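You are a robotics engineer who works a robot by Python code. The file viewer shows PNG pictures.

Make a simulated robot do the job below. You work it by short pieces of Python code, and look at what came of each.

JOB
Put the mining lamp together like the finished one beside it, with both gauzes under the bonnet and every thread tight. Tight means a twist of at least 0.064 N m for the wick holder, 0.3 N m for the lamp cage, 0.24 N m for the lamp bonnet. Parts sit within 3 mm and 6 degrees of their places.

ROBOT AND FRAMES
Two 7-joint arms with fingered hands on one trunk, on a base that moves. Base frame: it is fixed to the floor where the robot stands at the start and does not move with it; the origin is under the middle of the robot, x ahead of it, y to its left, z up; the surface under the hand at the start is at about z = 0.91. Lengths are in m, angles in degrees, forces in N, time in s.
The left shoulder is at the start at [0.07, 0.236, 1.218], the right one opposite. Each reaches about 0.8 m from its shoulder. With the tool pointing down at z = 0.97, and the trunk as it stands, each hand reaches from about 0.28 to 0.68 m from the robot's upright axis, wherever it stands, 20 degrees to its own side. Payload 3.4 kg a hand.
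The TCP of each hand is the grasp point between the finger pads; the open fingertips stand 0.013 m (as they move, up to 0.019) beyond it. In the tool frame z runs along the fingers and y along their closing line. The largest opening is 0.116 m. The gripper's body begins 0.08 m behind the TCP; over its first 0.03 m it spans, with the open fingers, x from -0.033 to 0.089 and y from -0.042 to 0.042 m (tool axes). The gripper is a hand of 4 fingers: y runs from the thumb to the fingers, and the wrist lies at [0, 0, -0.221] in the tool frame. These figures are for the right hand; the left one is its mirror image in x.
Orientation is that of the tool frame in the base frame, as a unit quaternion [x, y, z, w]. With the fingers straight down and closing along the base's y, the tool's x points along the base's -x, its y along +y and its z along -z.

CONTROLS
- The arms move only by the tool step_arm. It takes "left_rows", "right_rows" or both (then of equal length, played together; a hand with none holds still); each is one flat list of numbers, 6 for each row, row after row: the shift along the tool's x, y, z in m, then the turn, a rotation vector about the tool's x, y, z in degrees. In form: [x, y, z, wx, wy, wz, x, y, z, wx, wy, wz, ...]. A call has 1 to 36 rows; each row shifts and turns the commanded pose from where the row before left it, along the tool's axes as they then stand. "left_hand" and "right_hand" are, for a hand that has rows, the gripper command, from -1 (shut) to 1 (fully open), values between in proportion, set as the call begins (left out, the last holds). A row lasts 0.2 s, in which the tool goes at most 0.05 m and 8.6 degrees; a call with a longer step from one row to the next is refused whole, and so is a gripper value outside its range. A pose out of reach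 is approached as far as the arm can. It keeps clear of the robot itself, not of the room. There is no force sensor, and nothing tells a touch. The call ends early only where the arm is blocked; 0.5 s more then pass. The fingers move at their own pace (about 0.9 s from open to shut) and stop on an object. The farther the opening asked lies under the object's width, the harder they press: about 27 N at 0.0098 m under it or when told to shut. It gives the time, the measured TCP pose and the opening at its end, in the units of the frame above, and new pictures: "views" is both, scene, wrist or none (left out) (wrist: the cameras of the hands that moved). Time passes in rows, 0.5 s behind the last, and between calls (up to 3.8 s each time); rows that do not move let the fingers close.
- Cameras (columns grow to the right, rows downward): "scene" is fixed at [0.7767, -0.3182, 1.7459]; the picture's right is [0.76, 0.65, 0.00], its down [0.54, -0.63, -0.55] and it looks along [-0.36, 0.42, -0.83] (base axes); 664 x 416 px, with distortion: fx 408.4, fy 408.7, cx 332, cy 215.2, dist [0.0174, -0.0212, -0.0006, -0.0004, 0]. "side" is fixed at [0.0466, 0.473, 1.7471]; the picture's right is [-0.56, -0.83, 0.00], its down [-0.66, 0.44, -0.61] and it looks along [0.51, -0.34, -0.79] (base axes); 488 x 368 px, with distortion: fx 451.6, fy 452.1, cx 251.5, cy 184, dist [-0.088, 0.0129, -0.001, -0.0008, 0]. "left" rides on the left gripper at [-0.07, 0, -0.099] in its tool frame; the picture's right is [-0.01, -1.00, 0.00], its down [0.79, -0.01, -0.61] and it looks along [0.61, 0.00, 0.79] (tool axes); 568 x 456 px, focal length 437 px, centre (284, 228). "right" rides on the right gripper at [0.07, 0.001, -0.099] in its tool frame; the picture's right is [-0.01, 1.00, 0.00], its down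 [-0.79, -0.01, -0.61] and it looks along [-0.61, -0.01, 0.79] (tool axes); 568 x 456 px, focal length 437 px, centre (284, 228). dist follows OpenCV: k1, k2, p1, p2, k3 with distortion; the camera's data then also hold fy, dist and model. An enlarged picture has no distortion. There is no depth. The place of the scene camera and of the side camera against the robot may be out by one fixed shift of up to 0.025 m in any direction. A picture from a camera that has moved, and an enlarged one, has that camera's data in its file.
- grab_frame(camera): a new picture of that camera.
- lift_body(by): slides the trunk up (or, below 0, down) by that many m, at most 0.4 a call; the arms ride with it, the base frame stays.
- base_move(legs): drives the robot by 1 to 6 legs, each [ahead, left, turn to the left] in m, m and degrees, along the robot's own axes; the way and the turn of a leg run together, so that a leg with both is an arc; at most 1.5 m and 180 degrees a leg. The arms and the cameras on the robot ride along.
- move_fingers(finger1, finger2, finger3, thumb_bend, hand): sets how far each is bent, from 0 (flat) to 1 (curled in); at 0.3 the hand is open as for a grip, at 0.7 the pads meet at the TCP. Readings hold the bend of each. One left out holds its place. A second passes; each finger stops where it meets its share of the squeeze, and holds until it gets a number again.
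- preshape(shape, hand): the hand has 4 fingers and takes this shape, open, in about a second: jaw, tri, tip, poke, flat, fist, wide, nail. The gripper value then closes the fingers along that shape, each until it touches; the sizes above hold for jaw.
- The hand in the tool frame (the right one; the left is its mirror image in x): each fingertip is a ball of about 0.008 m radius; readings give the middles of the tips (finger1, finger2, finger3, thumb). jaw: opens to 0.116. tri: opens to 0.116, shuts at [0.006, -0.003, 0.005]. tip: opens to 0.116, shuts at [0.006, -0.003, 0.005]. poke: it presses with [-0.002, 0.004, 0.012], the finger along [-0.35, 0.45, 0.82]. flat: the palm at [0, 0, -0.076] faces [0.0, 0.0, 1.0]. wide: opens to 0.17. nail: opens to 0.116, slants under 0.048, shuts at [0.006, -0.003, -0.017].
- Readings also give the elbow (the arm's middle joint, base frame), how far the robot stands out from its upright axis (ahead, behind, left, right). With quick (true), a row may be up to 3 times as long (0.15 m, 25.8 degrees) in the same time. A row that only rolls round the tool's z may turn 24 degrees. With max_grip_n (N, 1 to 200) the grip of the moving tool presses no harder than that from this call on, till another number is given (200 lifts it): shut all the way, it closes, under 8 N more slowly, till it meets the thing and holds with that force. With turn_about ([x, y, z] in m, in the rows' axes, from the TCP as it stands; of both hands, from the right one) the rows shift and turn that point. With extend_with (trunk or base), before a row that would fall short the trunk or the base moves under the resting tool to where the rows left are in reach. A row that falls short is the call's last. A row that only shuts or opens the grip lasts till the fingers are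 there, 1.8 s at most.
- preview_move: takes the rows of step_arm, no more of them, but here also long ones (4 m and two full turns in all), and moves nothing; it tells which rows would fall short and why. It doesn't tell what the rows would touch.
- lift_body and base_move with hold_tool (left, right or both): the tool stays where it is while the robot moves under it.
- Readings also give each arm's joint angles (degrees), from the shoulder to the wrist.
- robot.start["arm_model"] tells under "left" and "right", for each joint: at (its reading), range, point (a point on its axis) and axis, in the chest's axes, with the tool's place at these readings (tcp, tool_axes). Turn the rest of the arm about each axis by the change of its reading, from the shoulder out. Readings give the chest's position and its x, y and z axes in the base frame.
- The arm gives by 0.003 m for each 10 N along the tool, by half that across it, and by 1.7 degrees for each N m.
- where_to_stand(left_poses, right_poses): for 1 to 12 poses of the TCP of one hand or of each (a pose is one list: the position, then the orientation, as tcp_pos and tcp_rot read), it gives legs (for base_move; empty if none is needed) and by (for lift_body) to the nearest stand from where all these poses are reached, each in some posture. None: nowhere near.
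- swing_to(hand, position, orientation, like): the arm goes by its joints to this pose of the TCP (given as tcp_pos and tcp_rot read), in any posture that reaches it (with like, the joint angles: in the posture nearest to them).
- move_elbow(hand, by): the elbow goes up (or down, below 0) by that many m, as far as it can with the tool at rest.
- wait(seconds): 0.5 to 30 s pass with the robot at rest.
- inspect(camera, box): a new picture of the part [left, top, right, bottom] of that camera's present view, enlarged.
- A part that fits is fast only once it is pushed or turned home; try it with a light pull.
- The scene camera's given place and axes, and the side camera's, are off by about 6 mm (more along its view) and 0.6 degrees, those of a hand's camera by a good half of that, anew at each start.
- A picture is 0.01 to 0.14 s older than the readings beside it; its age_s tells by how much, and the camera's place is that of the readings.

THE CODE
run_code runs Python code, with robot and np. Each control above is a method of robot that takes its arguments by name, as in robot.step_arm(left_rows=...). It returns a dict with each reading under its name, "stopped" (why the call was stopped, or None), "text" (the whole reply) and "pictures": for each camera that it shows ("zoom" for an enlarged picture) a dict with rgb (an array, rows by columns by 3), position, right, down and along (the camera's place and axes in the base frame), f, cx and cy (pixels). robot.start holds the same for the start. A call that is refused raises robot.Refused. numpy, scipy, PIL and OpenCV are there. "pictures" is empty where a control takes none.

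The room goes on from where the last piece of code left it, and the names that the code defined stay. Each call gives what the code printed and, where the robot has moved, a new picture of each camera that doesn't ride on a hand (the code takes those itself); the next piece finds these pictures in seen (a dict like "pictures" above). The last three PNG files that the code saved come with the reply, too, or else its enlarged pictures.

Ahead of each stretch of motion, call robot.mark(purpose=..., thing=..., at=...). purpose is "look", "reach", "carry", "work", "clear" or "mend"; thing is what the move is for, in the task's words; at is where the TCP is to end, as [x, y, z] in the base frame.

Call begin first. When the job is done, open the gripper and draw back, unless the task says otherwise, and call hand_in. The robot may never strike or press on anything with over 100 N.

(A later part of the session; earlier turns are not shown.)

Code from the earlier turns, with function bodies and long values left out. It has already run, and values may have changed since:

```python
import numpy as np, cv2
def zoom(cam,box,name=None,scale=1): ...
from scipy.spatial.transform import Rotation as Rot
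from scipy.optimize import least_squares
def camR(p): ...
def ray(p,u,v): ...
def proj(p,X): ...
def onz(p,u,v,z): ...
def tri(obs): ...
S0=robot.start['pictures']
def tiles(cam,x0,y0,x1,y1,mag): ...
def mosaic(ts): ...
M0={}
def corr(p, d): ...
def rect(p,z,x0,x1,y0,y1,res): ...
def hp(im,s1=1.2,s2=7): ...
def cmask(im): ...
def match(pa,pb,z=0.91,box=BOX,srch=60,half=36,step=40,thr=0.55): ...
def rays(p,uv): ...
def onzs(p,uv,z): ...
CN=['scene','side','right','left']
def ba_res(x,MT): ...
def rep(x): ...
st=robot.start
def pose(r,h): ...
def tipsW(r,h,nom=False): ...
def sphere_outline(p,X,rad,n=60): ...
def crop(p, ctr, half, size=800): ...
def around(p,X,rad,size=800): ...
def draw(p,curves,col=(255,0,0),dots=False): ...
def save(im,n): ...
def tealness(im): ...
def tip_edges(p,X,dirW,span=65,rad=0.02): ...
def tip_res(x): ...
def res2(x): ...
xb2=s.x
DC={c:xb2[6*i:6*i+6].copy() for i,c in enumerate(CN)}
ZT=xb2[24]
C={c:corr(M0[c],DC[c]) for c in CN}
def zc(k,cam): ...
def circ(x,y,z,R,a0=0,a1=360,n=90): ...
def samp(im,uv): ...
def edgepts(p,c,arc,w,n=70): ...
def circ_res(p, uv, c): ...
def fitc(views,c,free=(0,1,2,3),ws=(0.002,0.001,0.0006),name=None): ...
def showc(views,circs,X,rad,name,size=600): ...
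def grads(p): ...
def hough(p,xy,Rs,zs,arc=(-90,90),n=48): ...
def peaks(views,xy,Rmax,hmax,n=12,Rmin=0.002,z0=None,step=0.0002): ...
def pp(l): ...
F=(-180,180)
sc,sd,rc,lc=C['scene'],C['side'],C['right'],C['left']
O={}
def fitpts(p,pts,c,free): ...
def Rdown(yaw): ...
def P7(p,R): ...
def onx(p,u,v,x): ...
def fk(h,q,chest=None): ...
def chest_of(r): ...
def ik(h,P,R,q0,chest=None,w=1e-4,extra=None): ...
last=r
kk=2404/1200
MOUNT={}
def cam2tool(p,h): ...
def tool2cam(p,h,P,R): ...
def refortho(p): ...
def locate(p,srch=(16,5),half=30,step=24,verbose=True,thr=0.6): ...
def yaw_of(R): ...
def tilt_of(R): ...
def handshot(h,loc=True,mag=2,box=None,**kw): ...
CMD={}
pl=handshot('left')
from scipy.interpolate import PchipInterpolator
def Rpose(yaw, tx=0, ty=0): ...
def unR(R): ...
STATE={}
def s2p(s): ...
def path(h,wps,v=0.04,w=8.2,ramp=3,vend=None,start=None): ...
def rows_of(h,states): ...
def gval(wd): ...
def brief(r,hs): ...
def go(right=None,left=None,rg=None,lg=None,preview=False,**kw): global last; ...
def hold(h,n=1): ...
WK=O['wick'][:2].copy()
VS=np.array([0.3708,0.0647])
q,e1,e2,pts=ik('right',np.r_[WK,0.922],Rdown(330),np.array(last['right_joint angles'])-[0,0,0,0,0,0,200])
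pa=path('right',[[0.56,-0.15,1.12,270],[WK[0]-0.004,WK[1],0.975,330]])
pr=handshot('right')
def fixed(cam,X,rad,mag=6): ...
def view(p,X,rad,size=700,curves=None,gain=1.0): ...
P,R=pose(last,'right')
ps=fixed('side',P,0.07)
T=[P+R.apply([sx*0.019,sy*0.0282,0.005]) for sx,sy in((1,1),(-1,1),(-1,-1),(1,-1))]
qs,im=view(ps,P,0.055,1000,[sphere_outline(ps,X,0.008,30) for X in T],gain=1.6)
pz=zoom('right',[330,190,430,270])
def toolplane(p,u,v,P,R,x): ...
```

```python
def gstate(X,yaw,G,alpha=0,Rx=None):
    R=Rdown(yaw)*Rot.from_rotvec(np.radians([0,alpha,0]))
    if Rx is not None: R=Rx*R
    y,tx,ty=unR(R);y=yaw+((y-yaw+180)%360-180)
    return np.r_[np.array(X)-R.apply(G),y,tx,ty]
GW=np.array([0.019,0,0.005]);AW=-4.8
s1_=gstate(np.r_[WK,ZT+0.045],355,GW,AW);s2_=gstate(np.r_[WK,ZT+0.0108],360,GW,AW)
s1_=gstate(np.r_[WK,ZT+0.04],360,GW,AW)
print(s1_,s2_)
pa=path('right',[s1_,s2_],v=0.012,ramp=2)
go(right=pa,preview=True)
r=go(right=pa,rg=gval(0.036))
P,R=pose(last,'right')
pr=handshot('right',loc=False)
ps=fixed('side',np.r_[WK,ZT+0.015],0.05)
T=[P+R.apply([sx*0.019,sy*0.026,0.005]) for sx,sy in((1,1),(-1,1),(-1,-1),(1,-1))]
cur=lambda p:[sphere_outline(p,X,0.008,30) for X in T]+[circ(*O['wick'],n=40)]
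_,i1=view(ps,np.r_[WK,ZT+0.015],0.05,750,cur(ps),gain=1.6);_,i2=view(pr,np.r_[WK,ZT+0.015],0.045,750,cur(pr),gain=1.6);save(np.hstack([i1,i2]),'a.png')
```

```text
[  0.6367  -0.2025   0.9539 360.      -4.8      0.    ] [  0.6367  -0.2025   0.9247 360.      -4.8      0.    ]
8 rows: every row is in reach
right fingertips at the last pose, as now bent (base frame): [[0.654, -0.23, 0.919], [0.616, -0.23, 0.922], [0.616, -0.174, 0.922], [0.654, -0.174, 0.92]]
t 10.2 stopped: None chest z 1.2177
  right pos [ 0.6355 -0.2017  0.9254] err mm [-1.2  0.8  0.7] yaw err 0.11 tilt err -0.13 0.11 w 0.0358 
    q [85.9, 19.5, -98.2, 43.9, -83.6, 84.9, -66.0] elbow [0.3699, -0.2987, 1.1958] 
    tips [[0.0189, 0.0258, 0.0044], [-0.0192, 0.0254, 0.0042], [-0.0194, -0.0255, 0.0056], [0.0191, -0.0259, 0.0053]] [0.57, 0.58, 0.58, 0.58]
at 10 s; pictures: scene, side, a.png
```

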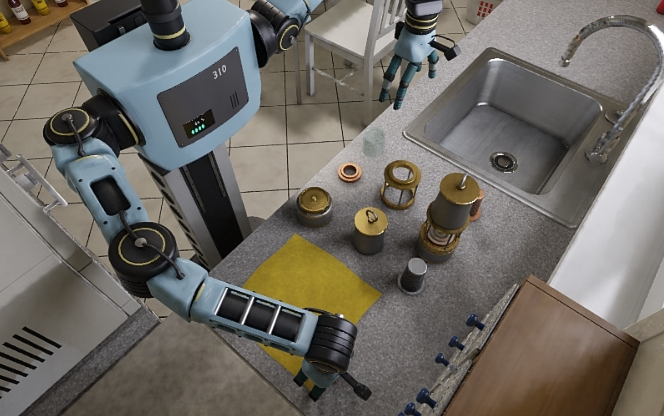

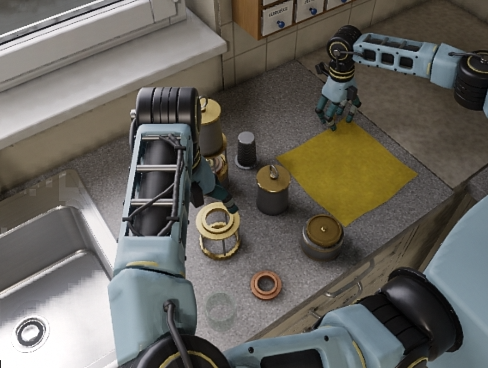

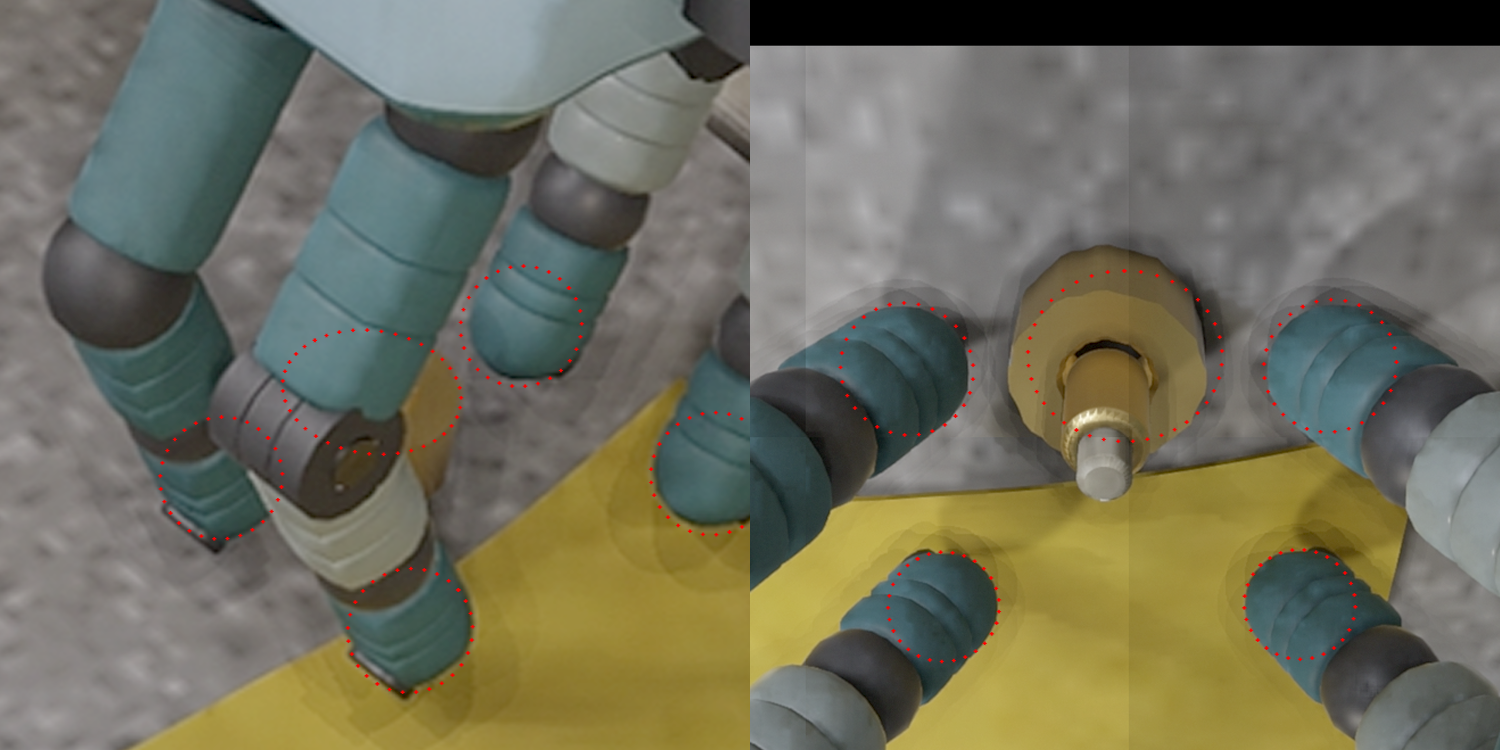

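```python
c=fitc([(pr,F)],(WK[0]-0.002,WK[1]+0.002,ZT+0.014,0.0119),free=(0,1,2),ws=(0.002,0.001,0.0004),name='nut top (robot frame)')
def fitmulti(views,circs,c0,free=(0,1,2),ws=(0.001,0.0005),tilt=False,name=None,zs=None):
    # coaxial circles (R, dz, arc or None) on one part; returns x,y,z,(tx,ty)
    c=np.r_[np.array(c0,float),0,0][:5];free=list(free)+([3,4] if tilt else [])
    def frame(p,c):
        Rr=Rot.from_rotvec([-c[4],c[3],0]);q=dict(p);q['position']=Rr.inv().apply(np.array(p['position'])-c[:3])
        q['right'],q['down'],q['along']=Rr.inv().apply(camR(p));return q
    for p,_ in views:
        if '_f' not in p or p['_f'].shape!=p['rgb'].shape: p['_f']=cv2.GaussianBlur(p['rgb'].astype(np.float32),(0,0),0.7)
    for w in ws:
        E=[]
        for p,va in views:
            for (Rr,dz,arc) in circs:
                a=(max(arc[0],va[0]),min(arc[1],va[1]))
                if a[1]<=a[0]: continue
                uv=edgepts(frame(p,c),(0,0,dz,Rr),a,w,n=max(12,int((a[1]-a[0])/5)))
                if len(uv): E.append((p,uv,np.array([0,0,dz,Rr])))
        def f(v):
            cc=c.copy();cc[free]=v;return np.concatenate([circ_res(frame(p,cc),uv,k) for p,uv,k in E])
        s=least_squares(f,c[free],loss='cauchy',f_scale=w/5,x_scale=0.001);c[free]=s.x
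    if name: print(name,c[:3],'tilt',np.degrees(c[3:]),'med %.5f'%np.median(abs(s.fun)),'inl %.2f'%np.mean(abs(s.fun)<0.0002),len(s.fun))
    return c
def curves(c,circs,n=50):
    Rr=Rot.from_rotvec([-c[4],c[3],0]) if len(c)>3 else Rot.identity()
    return [c[:3]+Rr.apply(circ(0,0,dz,R_,n=n)) for R_,dz,_ in circs]
NUT=[(0.0118,0.0119,F),(0.0118,0.0,(-70,70))]
n1=fitmulti([(pr,F)],NUT,(c[0],c[1],c[2]-0.0119),name='nut base')
print('nut base in tool',R.inv().apply(n1[:3]-P),'pinch height over nut base',(P+R.apply(GW))-n1[:3])
_,i2=view(pr,n1[:3]+[0,0,0.012],0.03,750,curves(n1,NUT+[(0.003,0.0314,F),(0.0048,0.0248,F)]),gain=1.6);save(i2,'a.png')
```

```text
nut top (robot frame) [ 0.6536 -0.2002  0.9215  0.0119] h=0.0142 med 0.00012 [63]
nut base [ 0.6541 -0.2002  0.9104] tilt [0. 0.] med 0.00009 inl 0.76 90
nut base in tool [ 0.0199 -0.0014  0.0134] pinch height over nut base [-0.0001 -0.0014  0.0084]
at 10 s; pictures: a.png
```

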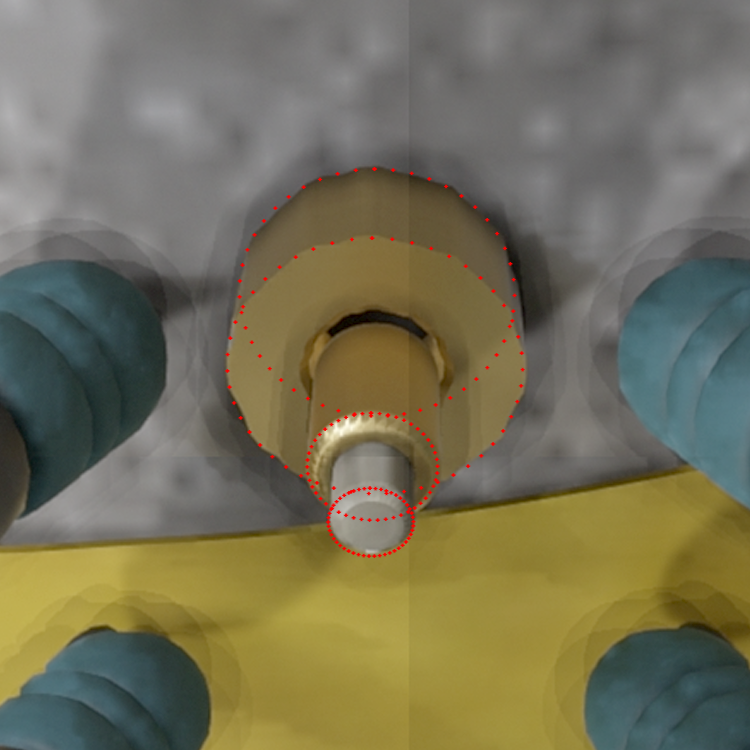

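```python
s=STATE['right']+[0,0.0012,0.0012,0,0,0]
r=go(right=[s,s,s],rg=gval(0.012),max_grip_n=20)
P,R=pose(last,'right')
pr=handshot('right',loc=False)
n1=fitmulti([(pr,F)],NUT,P+R.apply([0.0198,0,0.0145]),ws=(0.0015,0.0007,0.0004),name='nut base')
print('nut base in tool',R.inv().apply(n1[:3]-P))
_,i2=view(pr,n1[:3]+[0,0,0.012],0.045,750,curves(n1,NUT+[(0.003,0.0314,F),(0.0048,0.0248,F)]),gain=1.6);save(i2,'a.png')
```

```text
t 11.1 stopped: None chest z 1.2177
  right pos [ 0.6362 -0.2011  0.9273] err mm [-0.5  0.2  1.4] yaw err 0.00 tilt err -0.13 0.11 w 0.0196 
    q [86.1, 19.4, -98.2, 44.0, -83.6, 85.1, -65.8] elbow [0.3647, -0.2995, 1.1967] 
    tips [[0.0193, 0.0185, 0.0045], [-0.0182, 0.0053, -0.0005], [-0.0193, -0.0049, -0.0015], [0.0188, -0.0162, 0.0026]] [0.64, 0.72, 0.72, 0.63]
nut base [ 0.6568 -0.2006  0.9157] tilt [0. 0.] med 0.00018 inl 0.57 42
nut base in tool [ 0.0215 -0.0005  0.0098]
at 11 s; pictures: scene, side, a.png
```

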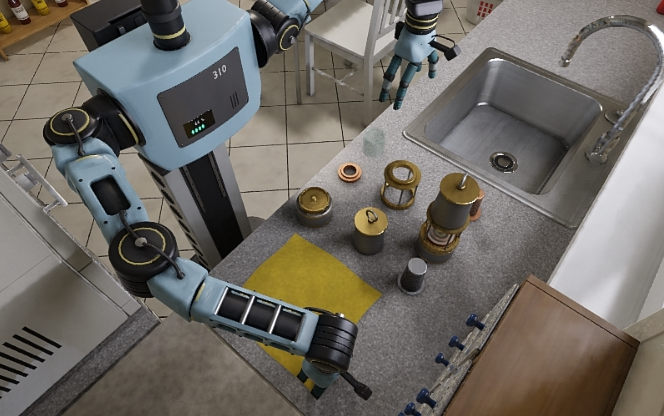

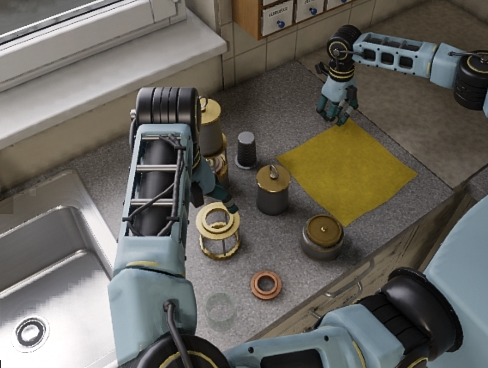

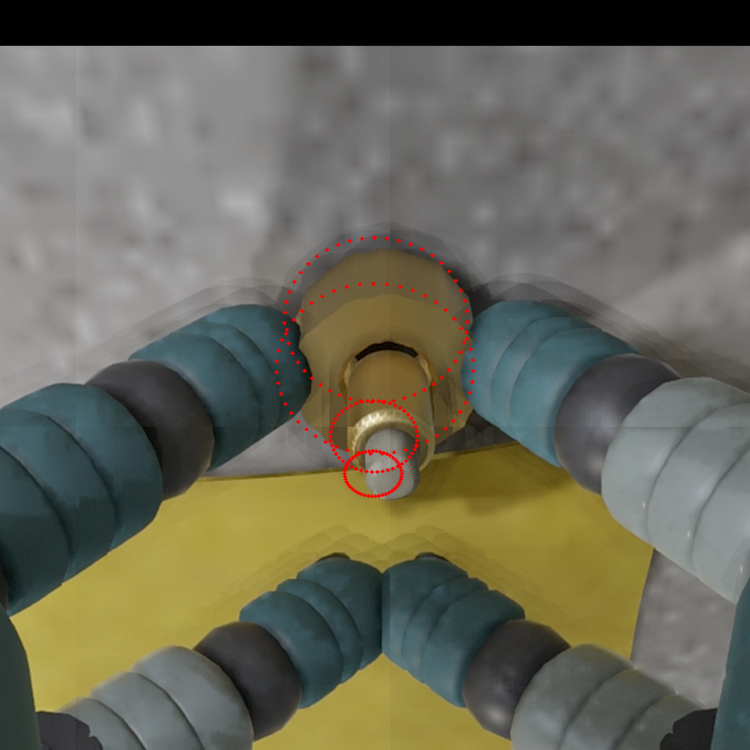

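```python
pr=handshot('right',loc=False,mag=4,box=(180,40,390,260))
NUT=[(0.0117,0.0119,(-55,55)),(0.0117,0.0119,(130,150)),(0.0117,0.0119,(-150,-130)),(0.0117,0.0,(-50,50)),(0.006,0.0119,(-90,90)),(0.0047,0.0248,(-110,110))]
n1=fitmulti([(pr,F)],NUT,P+R.apply([0.0195,0.001,0.0135]),ws=(0.001,0.0007,0.0004),name='nut base')
n2=fitmulti([(pr,F)],NUT,n1,ws=(0.0007,0.0004),name='nut base',tilt=True)
print('nut base in tool',R.inv().apply(n1[:3]-P),R.inv().apply(n2[:3]-P))
_,i1=view(pr,n1[:3]+[0,0,0.012],0.022,750,curves(n1,NUT+[(0.0024,0.0314,F)]),gain=1.6)
_,i2=view(pr,n1[:3]+[0,0,0.012],0.022,750,curves(n2,NUT+[(0.0024,0.0314,F)]),gain=1.6);save(np.hstack([i1,i2]),'a.png')
```

```text
nut base [ 0.6544 -0.202   0.9139] tilt [0. 0.] med 0.00016 inl 0.62 138
nut base [ 0.6542 -0.2016  0.9133] tilt [-0.5847 -1.1543] med 0.00008 inl 0.68 129
nut base in tool [0.0192 0.001  0.0118] [0.0192 0.0006 0.0124]
at 11 s; pictures: a.png
```

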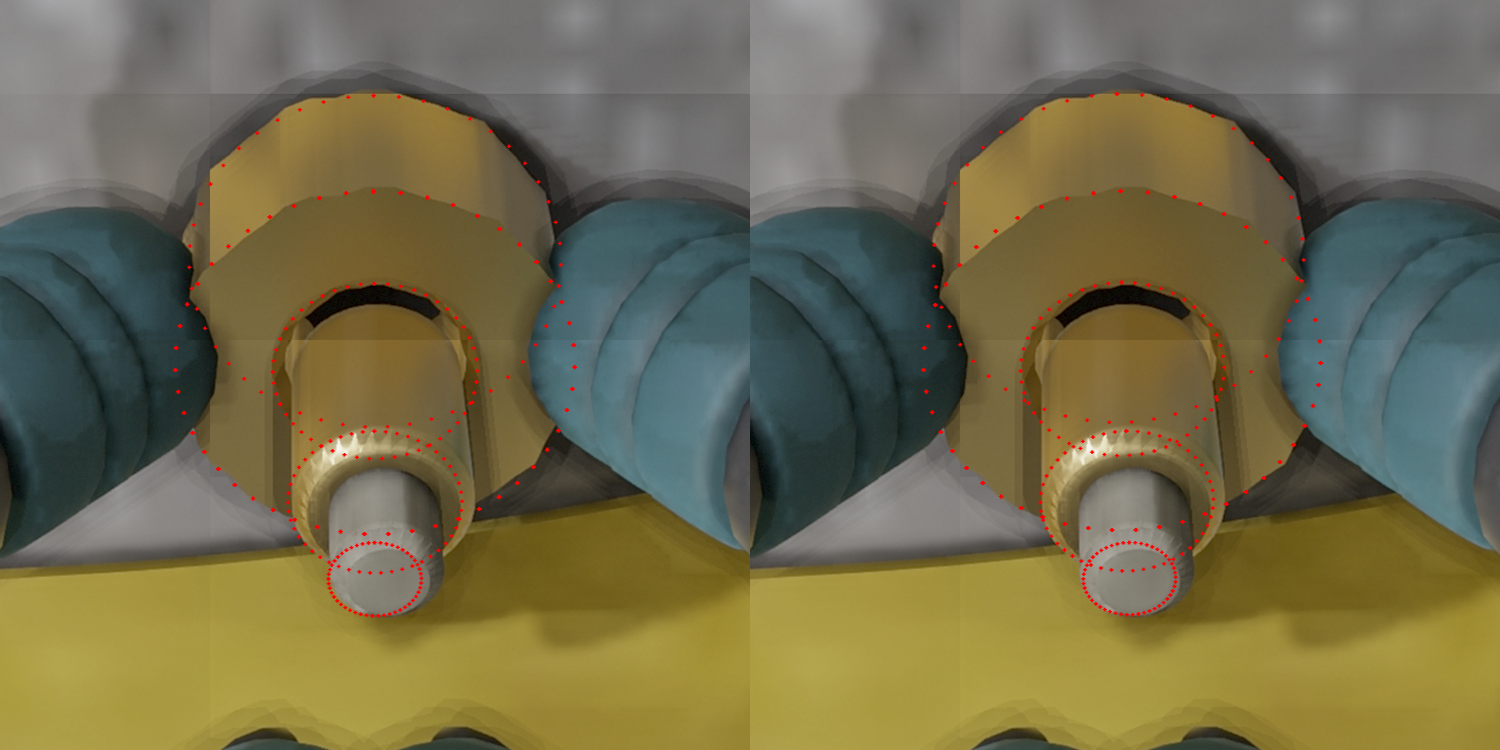

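```python
Xn=np.r_[WK,ZT];uvn={c:proj(C[c],Xn)[0] for c in('scene','side','right')}
def res3(x):
    r=res2(x);r[-6:]*=0.5/0.35
    Cc={c:corr(M0[c],x[6*i:6*i+6]) for i,c in enumerate(CN)}
    X=onz(Cc['scene'],*uvn['scene'],x[24])
    return np.r_[r,(X-[0.6545,-0.2004,0.9104])/0.0004]
s=least_squares(res3,xb2,x_scale=0.001);rep(s.x);print(np.median(abs(tip_res(s.x))))
xb3=s.x;Cold=C;ZTold=ZT
DC={c:xb3[6*i:6*i+6].copy() for i,c in enumerate(CN)};ZT=xb3[24]
C={c:corr(M0[c],DC[c]) for c in CN};sc,sd,rc,lc=C['scene'],C['side'],C['right'],C['left']
def remap_(X): return tri([(C[c],*proj(Cold[c],np.array(X))[0]) for c in('scene','side')])[0]
SCL=np.linalg.norm(remap_([0.3,0,0.91])-remap_([0.6,0.3,0.91]))/np.hypot(0.3,0.3);print('scale',SCL)
for k in O: O[k]=np.r_[remap_(O[k][:3]),O[k][3]*SCL];print(k,O[k],round(O[k][2]-ZT,4))
for h in('left','right'):
    P0,R0=pose(st,h);cc=corr(st['pictures'][h],DC[h])
    off_=xb3[31:34] if h=='right' else xb3[34:37]
    MOUNT[h]=(R0.inv().apply(cc['position']-(P0+off_)),R0.inv().as_matrix()@camR(cc).T);print(h,MOUNT[h][0])
REF=[refortho(sc),refortho(sd)];LOG=[]
VS=O['stud'][:2].copy()
# my estimate of the commanded pose was off by this much
STATE['right'][:3]+=[-0.0007,0.0006,0.001];CMD['right']=s2p(STATE['right'])
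CH=chest_of(last)
for yw in (480,500,520):
    q,e1,e2,pts=ik('right',*s2p(gstate(np.r_[VS,0.99],yw,GW,AW)),np.array([120,20,-95,110,-70,80,-140.]));print(yw,q,e1,pts[3])
```

```text
scene [-0.0171  0.0031 -0.0115] [-0.1083 -0.0149 -0.3628] [-0.0072 -0.0179  0.0079]
side [ 0.0114 -0.0132 -0.0078] [ 0.0431 -0.0742  0.0183] [-0.0016 -0.0126  0.0142]
right [ 0.0015  0.0021 -0.0097] [ 0.2642  0.0764 -0.1714] [-0.0042  0.0015  0.009 ]
left [-0.0034  0.003   0.0045] [ 0.1919 -0.1821 -0.2584] [-0.0051  0.0034 -0.0017]
[ 0.9098 -0.0041 -0.0144  0.0104  0.0075 -0.0003 -0.0007 -0.     -0.0001  0.0005  0.0003  0.0002 -0.0002]
0.00025763730197256394
scale 0.9957450521032856
ves_rim [0.3709 0.0652 0.9735 0.0323] 0.0637
stud [0.3708 0.0652 0.9778 0.004 ] 0.068
ring [0.3555 0.2196 0.9247 0.0179] 0.0149
glass [0.3507 0.3281 0.9676 0.0252] 0.0578
wick [ 0.6542 -0.2007  0.9217  0.0118] 0.0119
steel [0.6576 0.0676 0.9937 0.0192] 0.0838
bon [0.5197 0.0881 1.0019 0.0362] 0.092
cage [0.4947 0.2431 1.0063 0.0248] 0.0965
lamp [0.6478 0.1766 1.1431 0.0361] 0.2333
lampv [0.6477 0.176  0.9144 0.0436] 0.0046
cu [0.6546 0.3211 0.9128 0.0301] 0.003
left [-0.0674  0.0026 -0.0975]
right [ 0.0738  0.0012 -0.1079]
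480 [ 111.15      3.3202 -107.1023  103.1368  -74.1812   75.0986 -115.8065] 6.777634915849622e-09 [ 0.3615 -0.2255  1.3086]
500 [ 109.7304    3.7402 -105.9757  103.1373  -76.8763   75.4383 -135.0317] 5.881172493019327e-09 [ 0.3636 -0.2273  1.3027]
520 [ 108.5361    4.0706 -105.025   103.1384  -78.9387   75.1807 -154.4656] 6.9883669643811775e-09 [ 0.3653 -0.2288  1.2977]
at 11 s; pictures: none, as the robot has not moved
```

```python
GN=np.array([0.0192,0.0008,0.0128])   # nut base in the tool
n0=STATE['right'][:3]+CMD['right'][1].apply(GN)
wp=[gstate(n0+[0,0,0.03],364,GN,AW),gstate([0.52,-0.10,1.015],440,GN,AW),gstate(np.r_[VS+[0.006,-0.008],1.005],518,GN,AW),gstate(np.r_[VS,0.988],526,GN,AW)]
pa=path('right',wp,v=0.03)
go(right=pa,preview=True)
robot.mark(purpose='carry',thing='wick holder',at=[float(x) for x in gstate(np.r_[VS,0.975],526,GN,AW)[:3]])
r=go(right=pa)
P,R=pose(last,'right')
pr=handshot('right');save(pr['rgb'],'a.png')
```

```text
23 rows: every row is in reach
right fingertips at the last pose, as now bent (base frame): [[0.374, 0.081, 0.997], [0.407, 0.06, 1.005], [0.405, 0.05, 1.005], [0.366, 0.048, 0.998]]
t 16.4 stopped: None chest z 1.2184
  right pos [0.3876 0.0593 1.003 ] err mm [-0.6 -0.8  0.6] yaw err -0.02 tilt err 0.08 0.23 w 0.0167 
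    q [95.1, 7.4, -93.0, 104.6, -90.4, 88.0, -159.0] elbow [0.3746, -0.2431, 1.2407] 
    tips [[0.0198, 0.0169, 0.0041], [-0.0194, 0.0058, 0.0001], [-0.0193, -0.0062, -0.0001], [0.0183, -0.0159, 0.0038]] [0.64, 0.72, 0.72, 0.64]
locate n=27 med=0.00002 spread [0.1164 0.0804]
right seen tcp [0.3879 0.0596 1.0012] yaw 165.96 tilt [ 4.4855 -1.1229] | read [0.3876 0.0593 1.003 ] yaw 165.97 | cmd (array([0.3882, 0.0601, 1.0024]), np.float64(166.0))
at 16 s; pictures: scene, side, a.png
```

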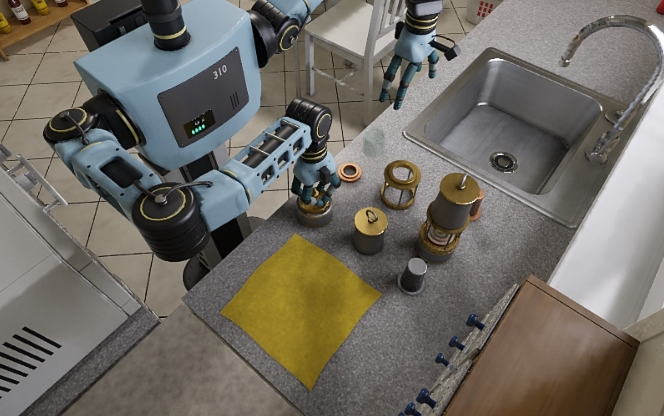

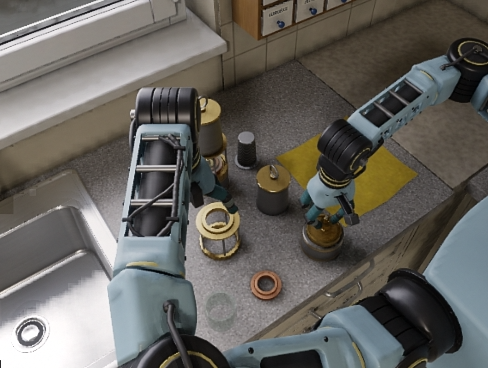

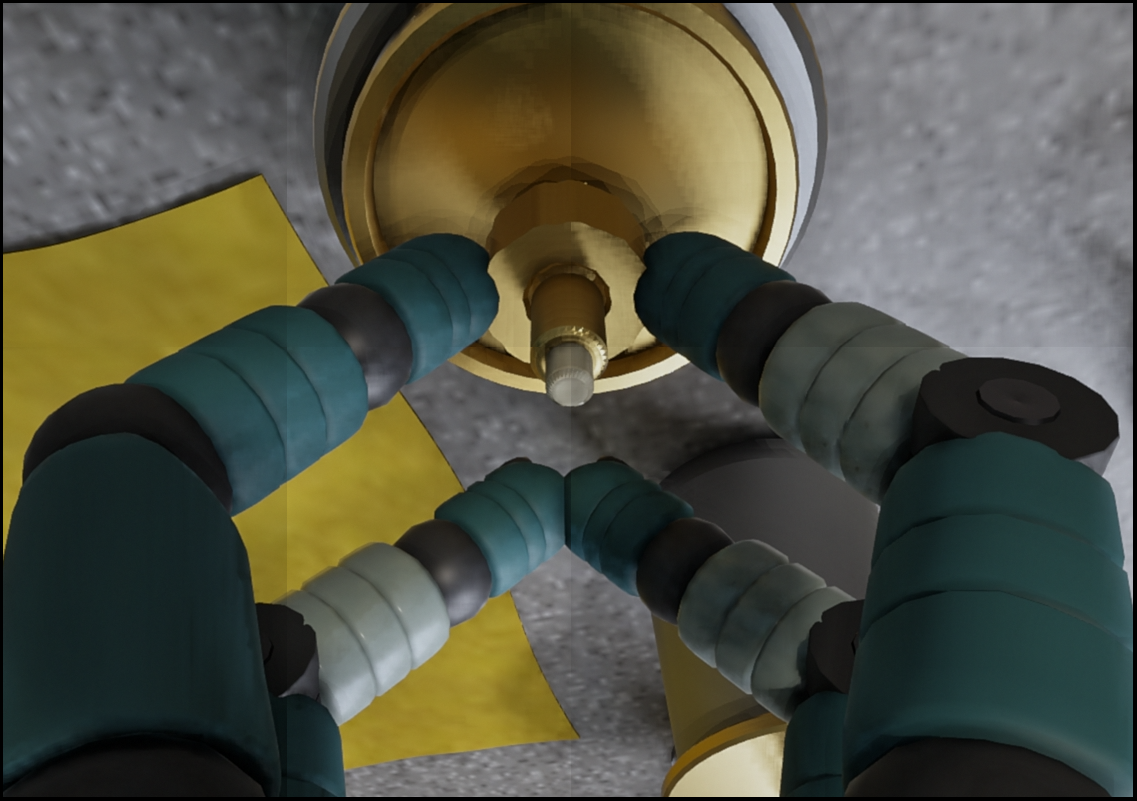

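```python
def handzoom(h,box,ploc):
    p=zoom(h,box)
    for k in('position','right','down','along'): p[k]=ploc[k]
    return p
pz=handzoom('right',[220,70,350,210],pr)
Ps,Rs=cam2tool(pr,'right')
VES=[(0.0323,0.0637,F),(0.0353,0.064,F)]
v1=fitmulti([(pr,F)],VES,np.r_[VS,ZT],name='vessel by hand cam')
ps=fixed('side',np.r_[VS,0.99],0.05);pc=fixed('scene',np.r_[VS,0.99],0.05)
n1=fitmulti([(pz,F)],NUT,Ps+Rs.apply(GN),ws=(0.001,0.0007,0.0004),name='nut base',tilt=True)
NUTs=[(0.0117,0.0119,(-60,60)),(0.0117,0.0,(-60,60)),(0.0047,0.0248,(-110,110))]
n2=fitmulti([(pz,F),(ps,F),(pc,F)],NUT,n1,ws=(0.0007,0.0004),name='nut base 3 views',tilt=True)
print(Rs.inv().apply(n2[:3]-Ps))
cv_=curves(n2,NUT+[(0.0024,0.0314,F)],36)
save(np.hstack([view(p,n2[:3]+[0,0,0.008],0.03,600,cv_,gain=1.5)[1] for p in(pz,ps,pc)]),'a.png')
```

```text
vessel by hand cam [0.371  0.0653 0.9099] tilt [0. 0.] med 0.00006 inl 0.74 88
nut base [0.3699 0.0646 0.9879] tilt [0.7826 0.7716] med 0.00009 inl 0.74 135
nut base 3 views [0.3701 0.0646 0.9876] tilt [0.9082 0.3346] med 0.00017 inl 0.54 289
[0.0195 0.0005 0.0121]
at 16 s; pictures: a.png
```

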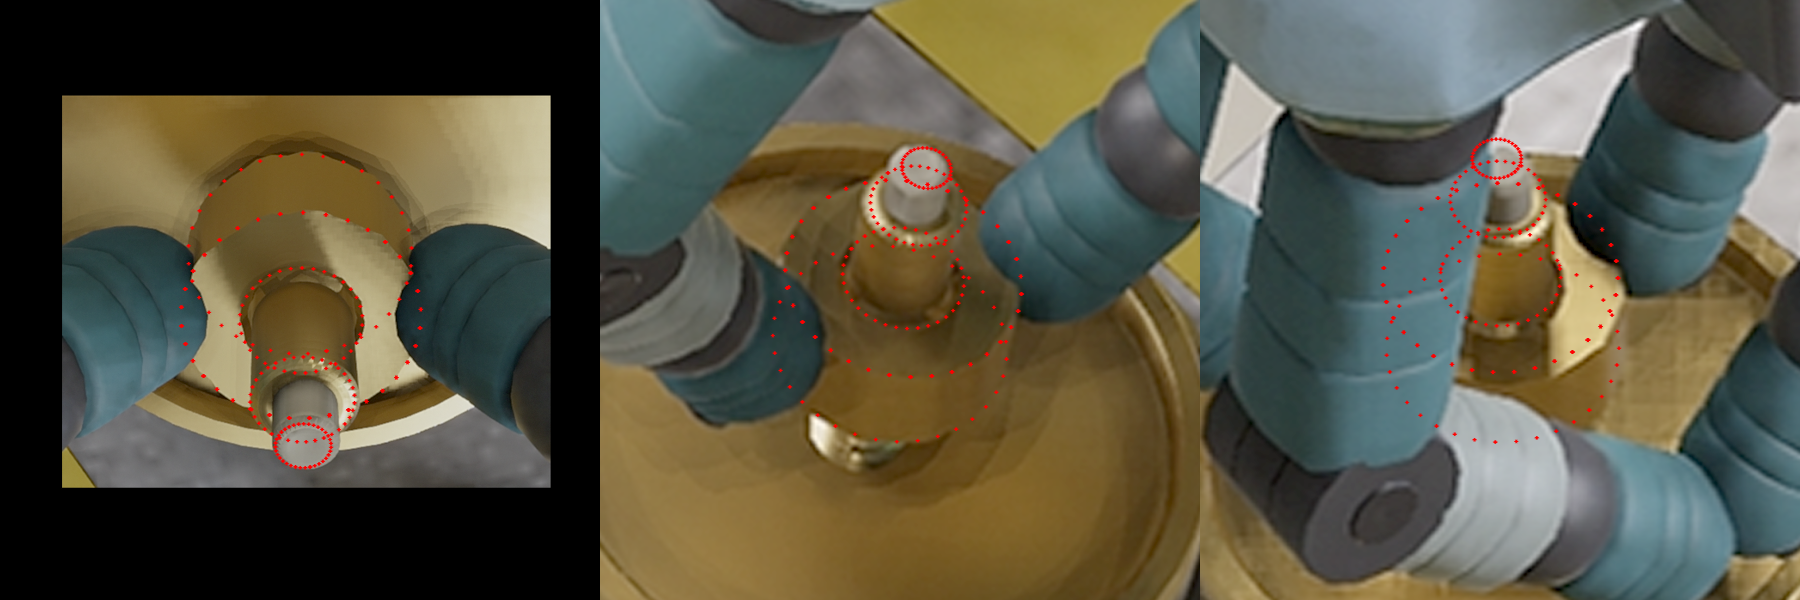

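```python
GN=CMD['right'][1].inv().apply(n2[:3]-CMD['right'][0]);print(GN)   # nut base from the commanded pose
GN0=GN.copy()
pa=path('right',[gstate(np.r_[VS,0.982],526,GN,AW),gstate(np.r_[VS,0.9745],526,GN,AW)],v=0.004,ramp=1)
r=go(right=pa)
def nutcheck(guess=None,show=True):
    global pr,pz,n2,Ps,Rs,v1
    pr=handshot('right')
    pz=handzoom('right',[220,70,350,210],pr);Ps,Rs=cam2tool(pr,'right')
    v1=fitmulti([(pr,F)],VES,np.r_[VS,ZT],name='vessel by hand cam')
    ps=fixed('side',np.r_[VS,0.98],0.05);pc=fixed('scene',np.r_[VS,0.98],0.05)
    g=Ps+Rs.apply([0.0195,0.0005,0.0121]) if guess is None else guess
    n1=fitmulti([(pz,F)],NUT,g,ws=(0.0015,0.0007,0.0004),name='nut base',tilt=True)
    n2=fitmulti([(pz,F),(ps,F),(pc,F)],NUT,n1,ws=(0.0007,0.0004),name='nut base 3 views',tilt=True)
    print('in tool',Rs.inv().apply(n2[:3]-Ps),'over floor mm',(n2[2]-ZT-0.060)*1e3)
    cv_=curves(n2,NUT+[(0.0024,0.0314,F)],36)
    save(np.hstack([view(p,n2[:3]+[0,0,0.008],0.03,600,cv_,gain=1.5)[1] for p in(pz,ps,pc)]),'a.png')
nutcheck()
```

```text
[0.0198 0.0001 0.0131]
t 17.5 stopped: None chest z 1.2184
  right pos [0.3887 0.0602 0.9901] err mm [-0.2 -0.4  0.8] yaw err 0.21 tilt err 0.19 0.23 w 0.0167 
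    q [94.1, 7.0, -94.3, 104.3, -91.9, 86.9, -158.9] elbow [0.3759, -0.241, 1.2369] 
    tips [[0.0198, 0.0169, 0.0041], [-0.0194, 0.0058, 0.0001], [-0.0193, -0.0062, -0.0001], [0.0183, -0.0159, 0.0038]] [0.64, 0.72, 0.72, 0.63]
locate n=19 med=0.00004 spread [0.0862 0.0707]
right seen tcp [0.3882 0.0607 0.99  ] yaw 166.21 tilt [ 4.8352 -1.0728] | read [0.3887 0.0602 0.9901] yaw 166.19 | cmd (array([0.3889, 0.0606, 0.9893]), np.float64(166.0))
vessel by hand cam [0.3709 0.0654 0.91  ] tilt [0. 0.] med 0.00006 inl 0.89 102
nut base [0.3699 0.0659 0.9769] tilt [ 0.2611 -0.8208] med 0.00009 inl 0.77 123
nut base 3 views [0.3704 0.0657 0.9763] tilt [-0.6098 -0.3843] med 0.00018 inl 0.51 286
in tool [0.0196 0.0006 0.012 ] over floor mm 6.4965857758500505
at 17 s; pictures: scene, side, a.png
```

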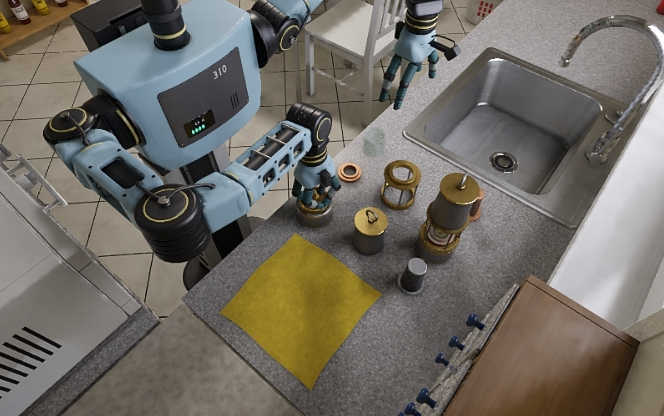

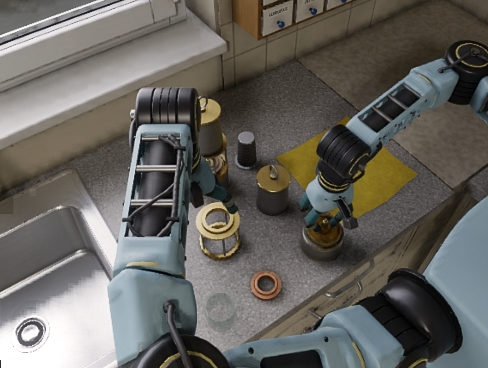

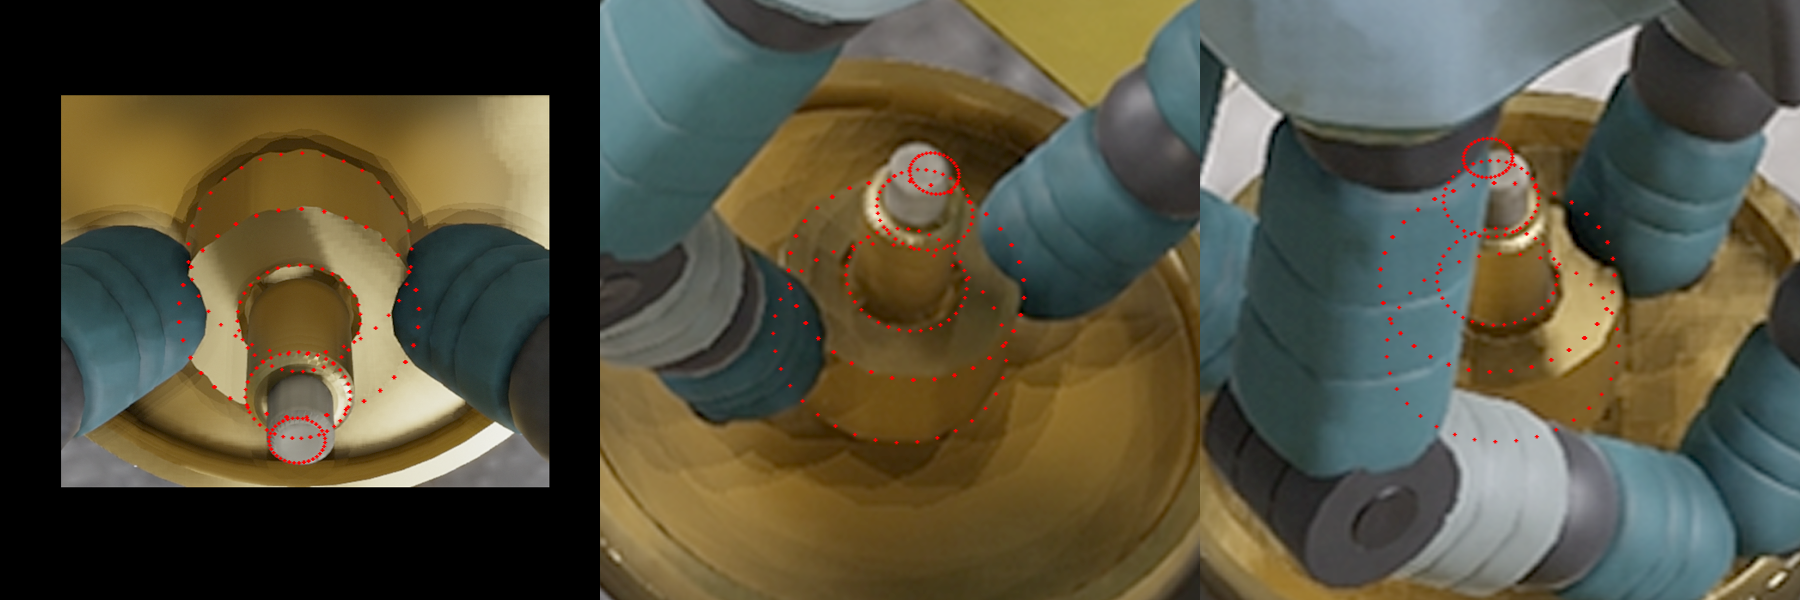

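```python
ps=fixed('side',np.r_[VS,0.98],0.05);pc=fixed('scene',np.r_[VS,0.98],0.05)
pz2=handzoom('right',[240,130,334,215],pr)
V=[view(p,np.r_[VS,1.0],0.012,600,gain=1.3) for p in(pz2,ps,pc)]
V0=[view(p,np.r_[O['wick'][:2],ZT+0.0235],0.012,600,gain=1.3,curves=[circ(*O['wick'][:2],ZT+0.0313,0.002,n=12),circ(*O['wick'][:2],ZT+0.0119,0.006,n=12)]) for p in(zc('r_wick','right'),sd,sc)]
save(np.vstack([np.hstack([v[1] for v in V]),np.hstack([v[1] for v in V0])]),'a.png')
```

```text
at 17 s; pictures: a.png
```

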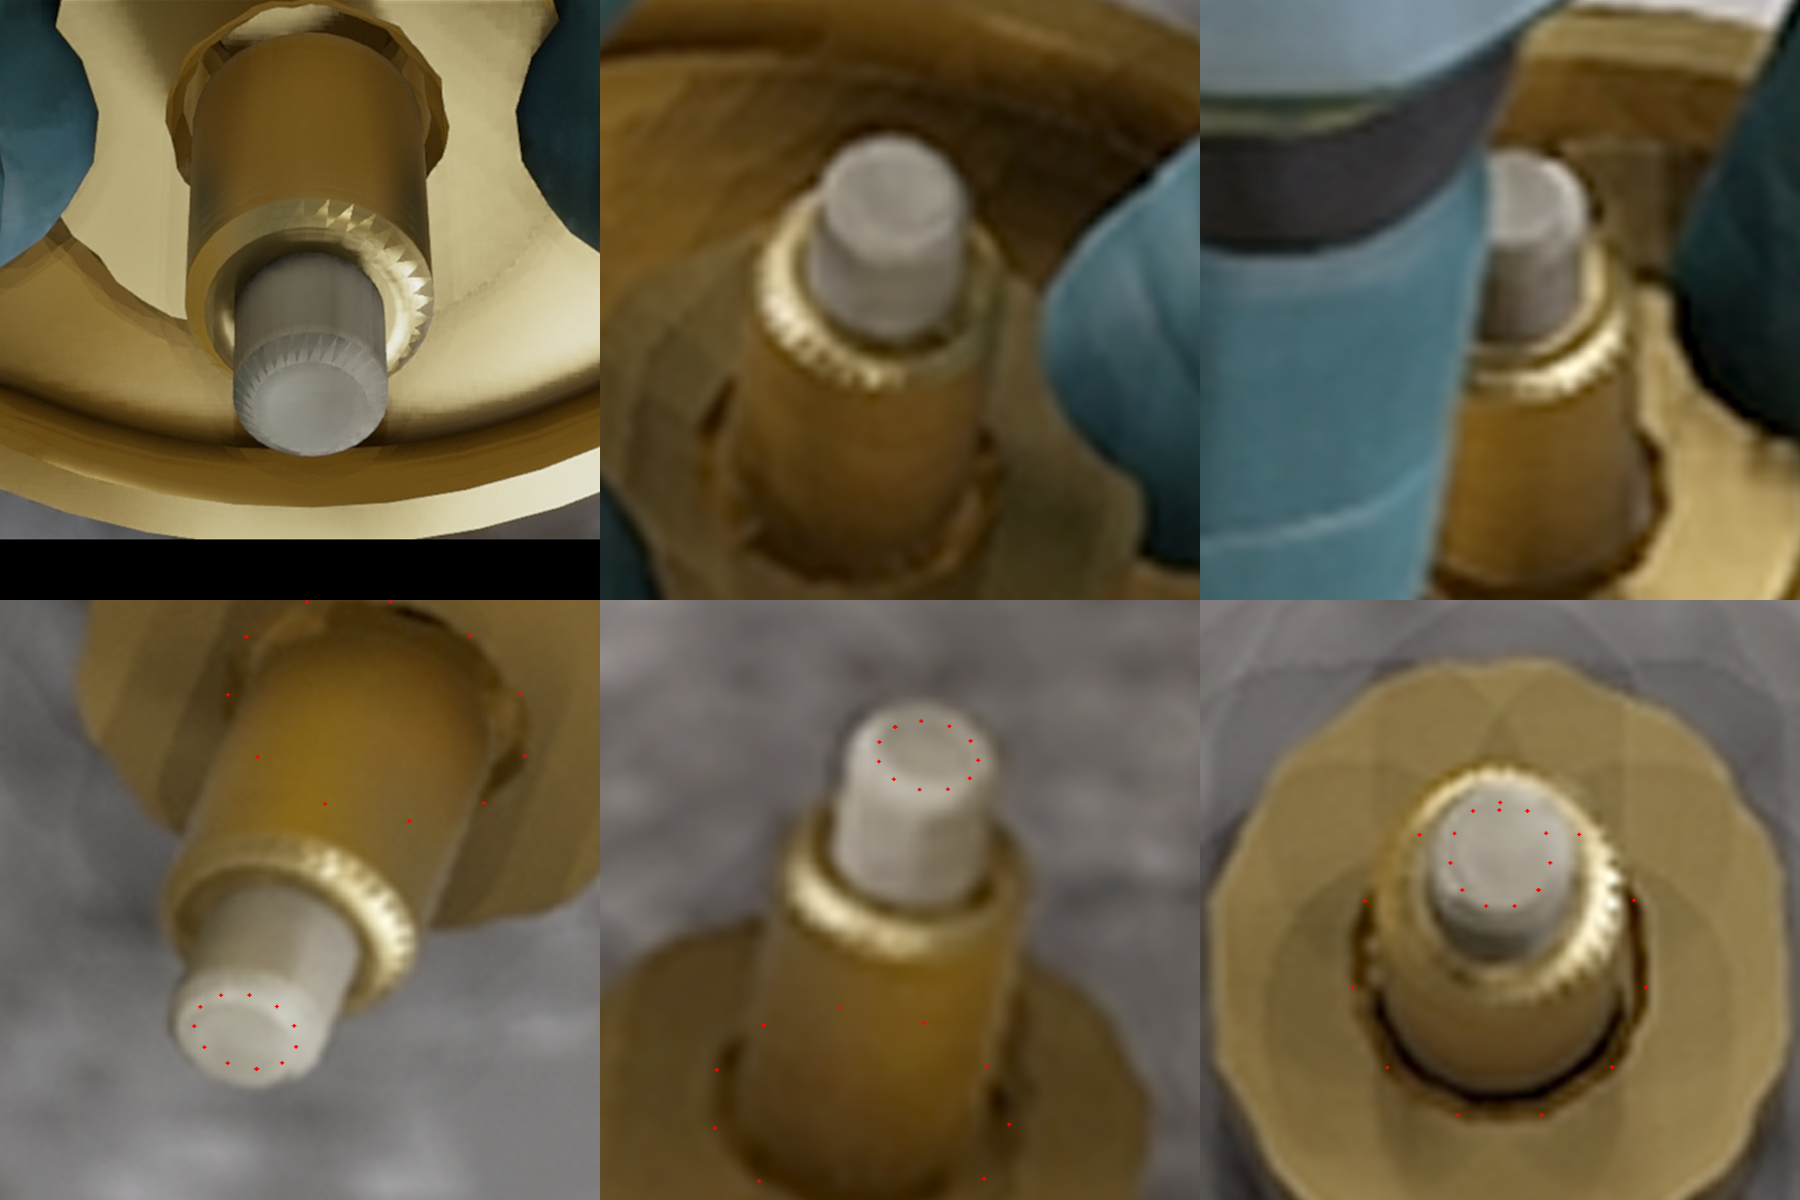

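```python
top,e=tri([(V[0][0],311,406),(V[1][0],893-600,186),(V[2][0],1518-1200,197)]);print(top,e)
top0,e=tri([(V0[0][0],244,1035-600),(V0[1][0],923-600,752-600),(V0[2][0],1500-1200,857-600)]);print(top0-np.r_[O['wick'][:2],ZT],e)
hole,e=tri([(V[0][0],307,115),(V[1][0],850-600,470),(V[2][0],1512-1200,478)]);print(hole,e)
dd=top-hole;print(np.degrees(dd[:2]/dd[2]),np.linalg.norm(dd))
```

```text
[0.3717 0.0657 1.0068] [0.0005, 0.0005, 0.0002]
[ 0.0001 -0.      0.0314] [0.0, 0.0001, 0.0001]
[0.3706 0.0656 0.9873] [0.0004, 0.0004, 0.0001]
[3.0725 0.1374] 0.019525585853554753
at 17 s; pictures: none, as the robot has not moved
```

```python
top,e=tri([(V[1][0],893-600,186),(V[2][0],1518-1200,197)]);print(top,e,top[:2]-VS)
tb,e=tri([(V[1][0],879-600,290),(V[2][0],1510-1200,300)]);print('tube top',tb,e)
n3=fitmulti([(ps,F),(pc,(0,90))],[(0.0117,0.0119,(-45,90)),(0.0117,0.0,(-45,70)),(0.0059,0.0119,(-80,80))],np.r_[VS,0.9757],ws=(0.0007,0.0004),name='nut base fixed cams')
dd=top-(n3[:3]+[0,0,0.008]);print(np.degrees(dd[:2]/dd[2]),dd)
cv_=curves(n3,NUT[:5],36)
save(np.hstack([view(p,n3[:3]+[0,0,0.008],0.02,800,cv_,gain=1.7)[1] for p in(ps,pc)]),'a.png')
```

```text
[0.3719 0.0657 1.0073] [0.0002, 0.0002] [0.0011 0.0005]
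tube top [0.3714 0.0655 1.0002] [0.0002, 0.0002]
nut base fixed cams [0.3713 0.0653 0.9752] tilt [0. 0.] med 0.00010 inl 0.81 109
[1.5123 0.8738] [0.0006 0.0004 0.0241]
at 17 s; pictures: a.png
```

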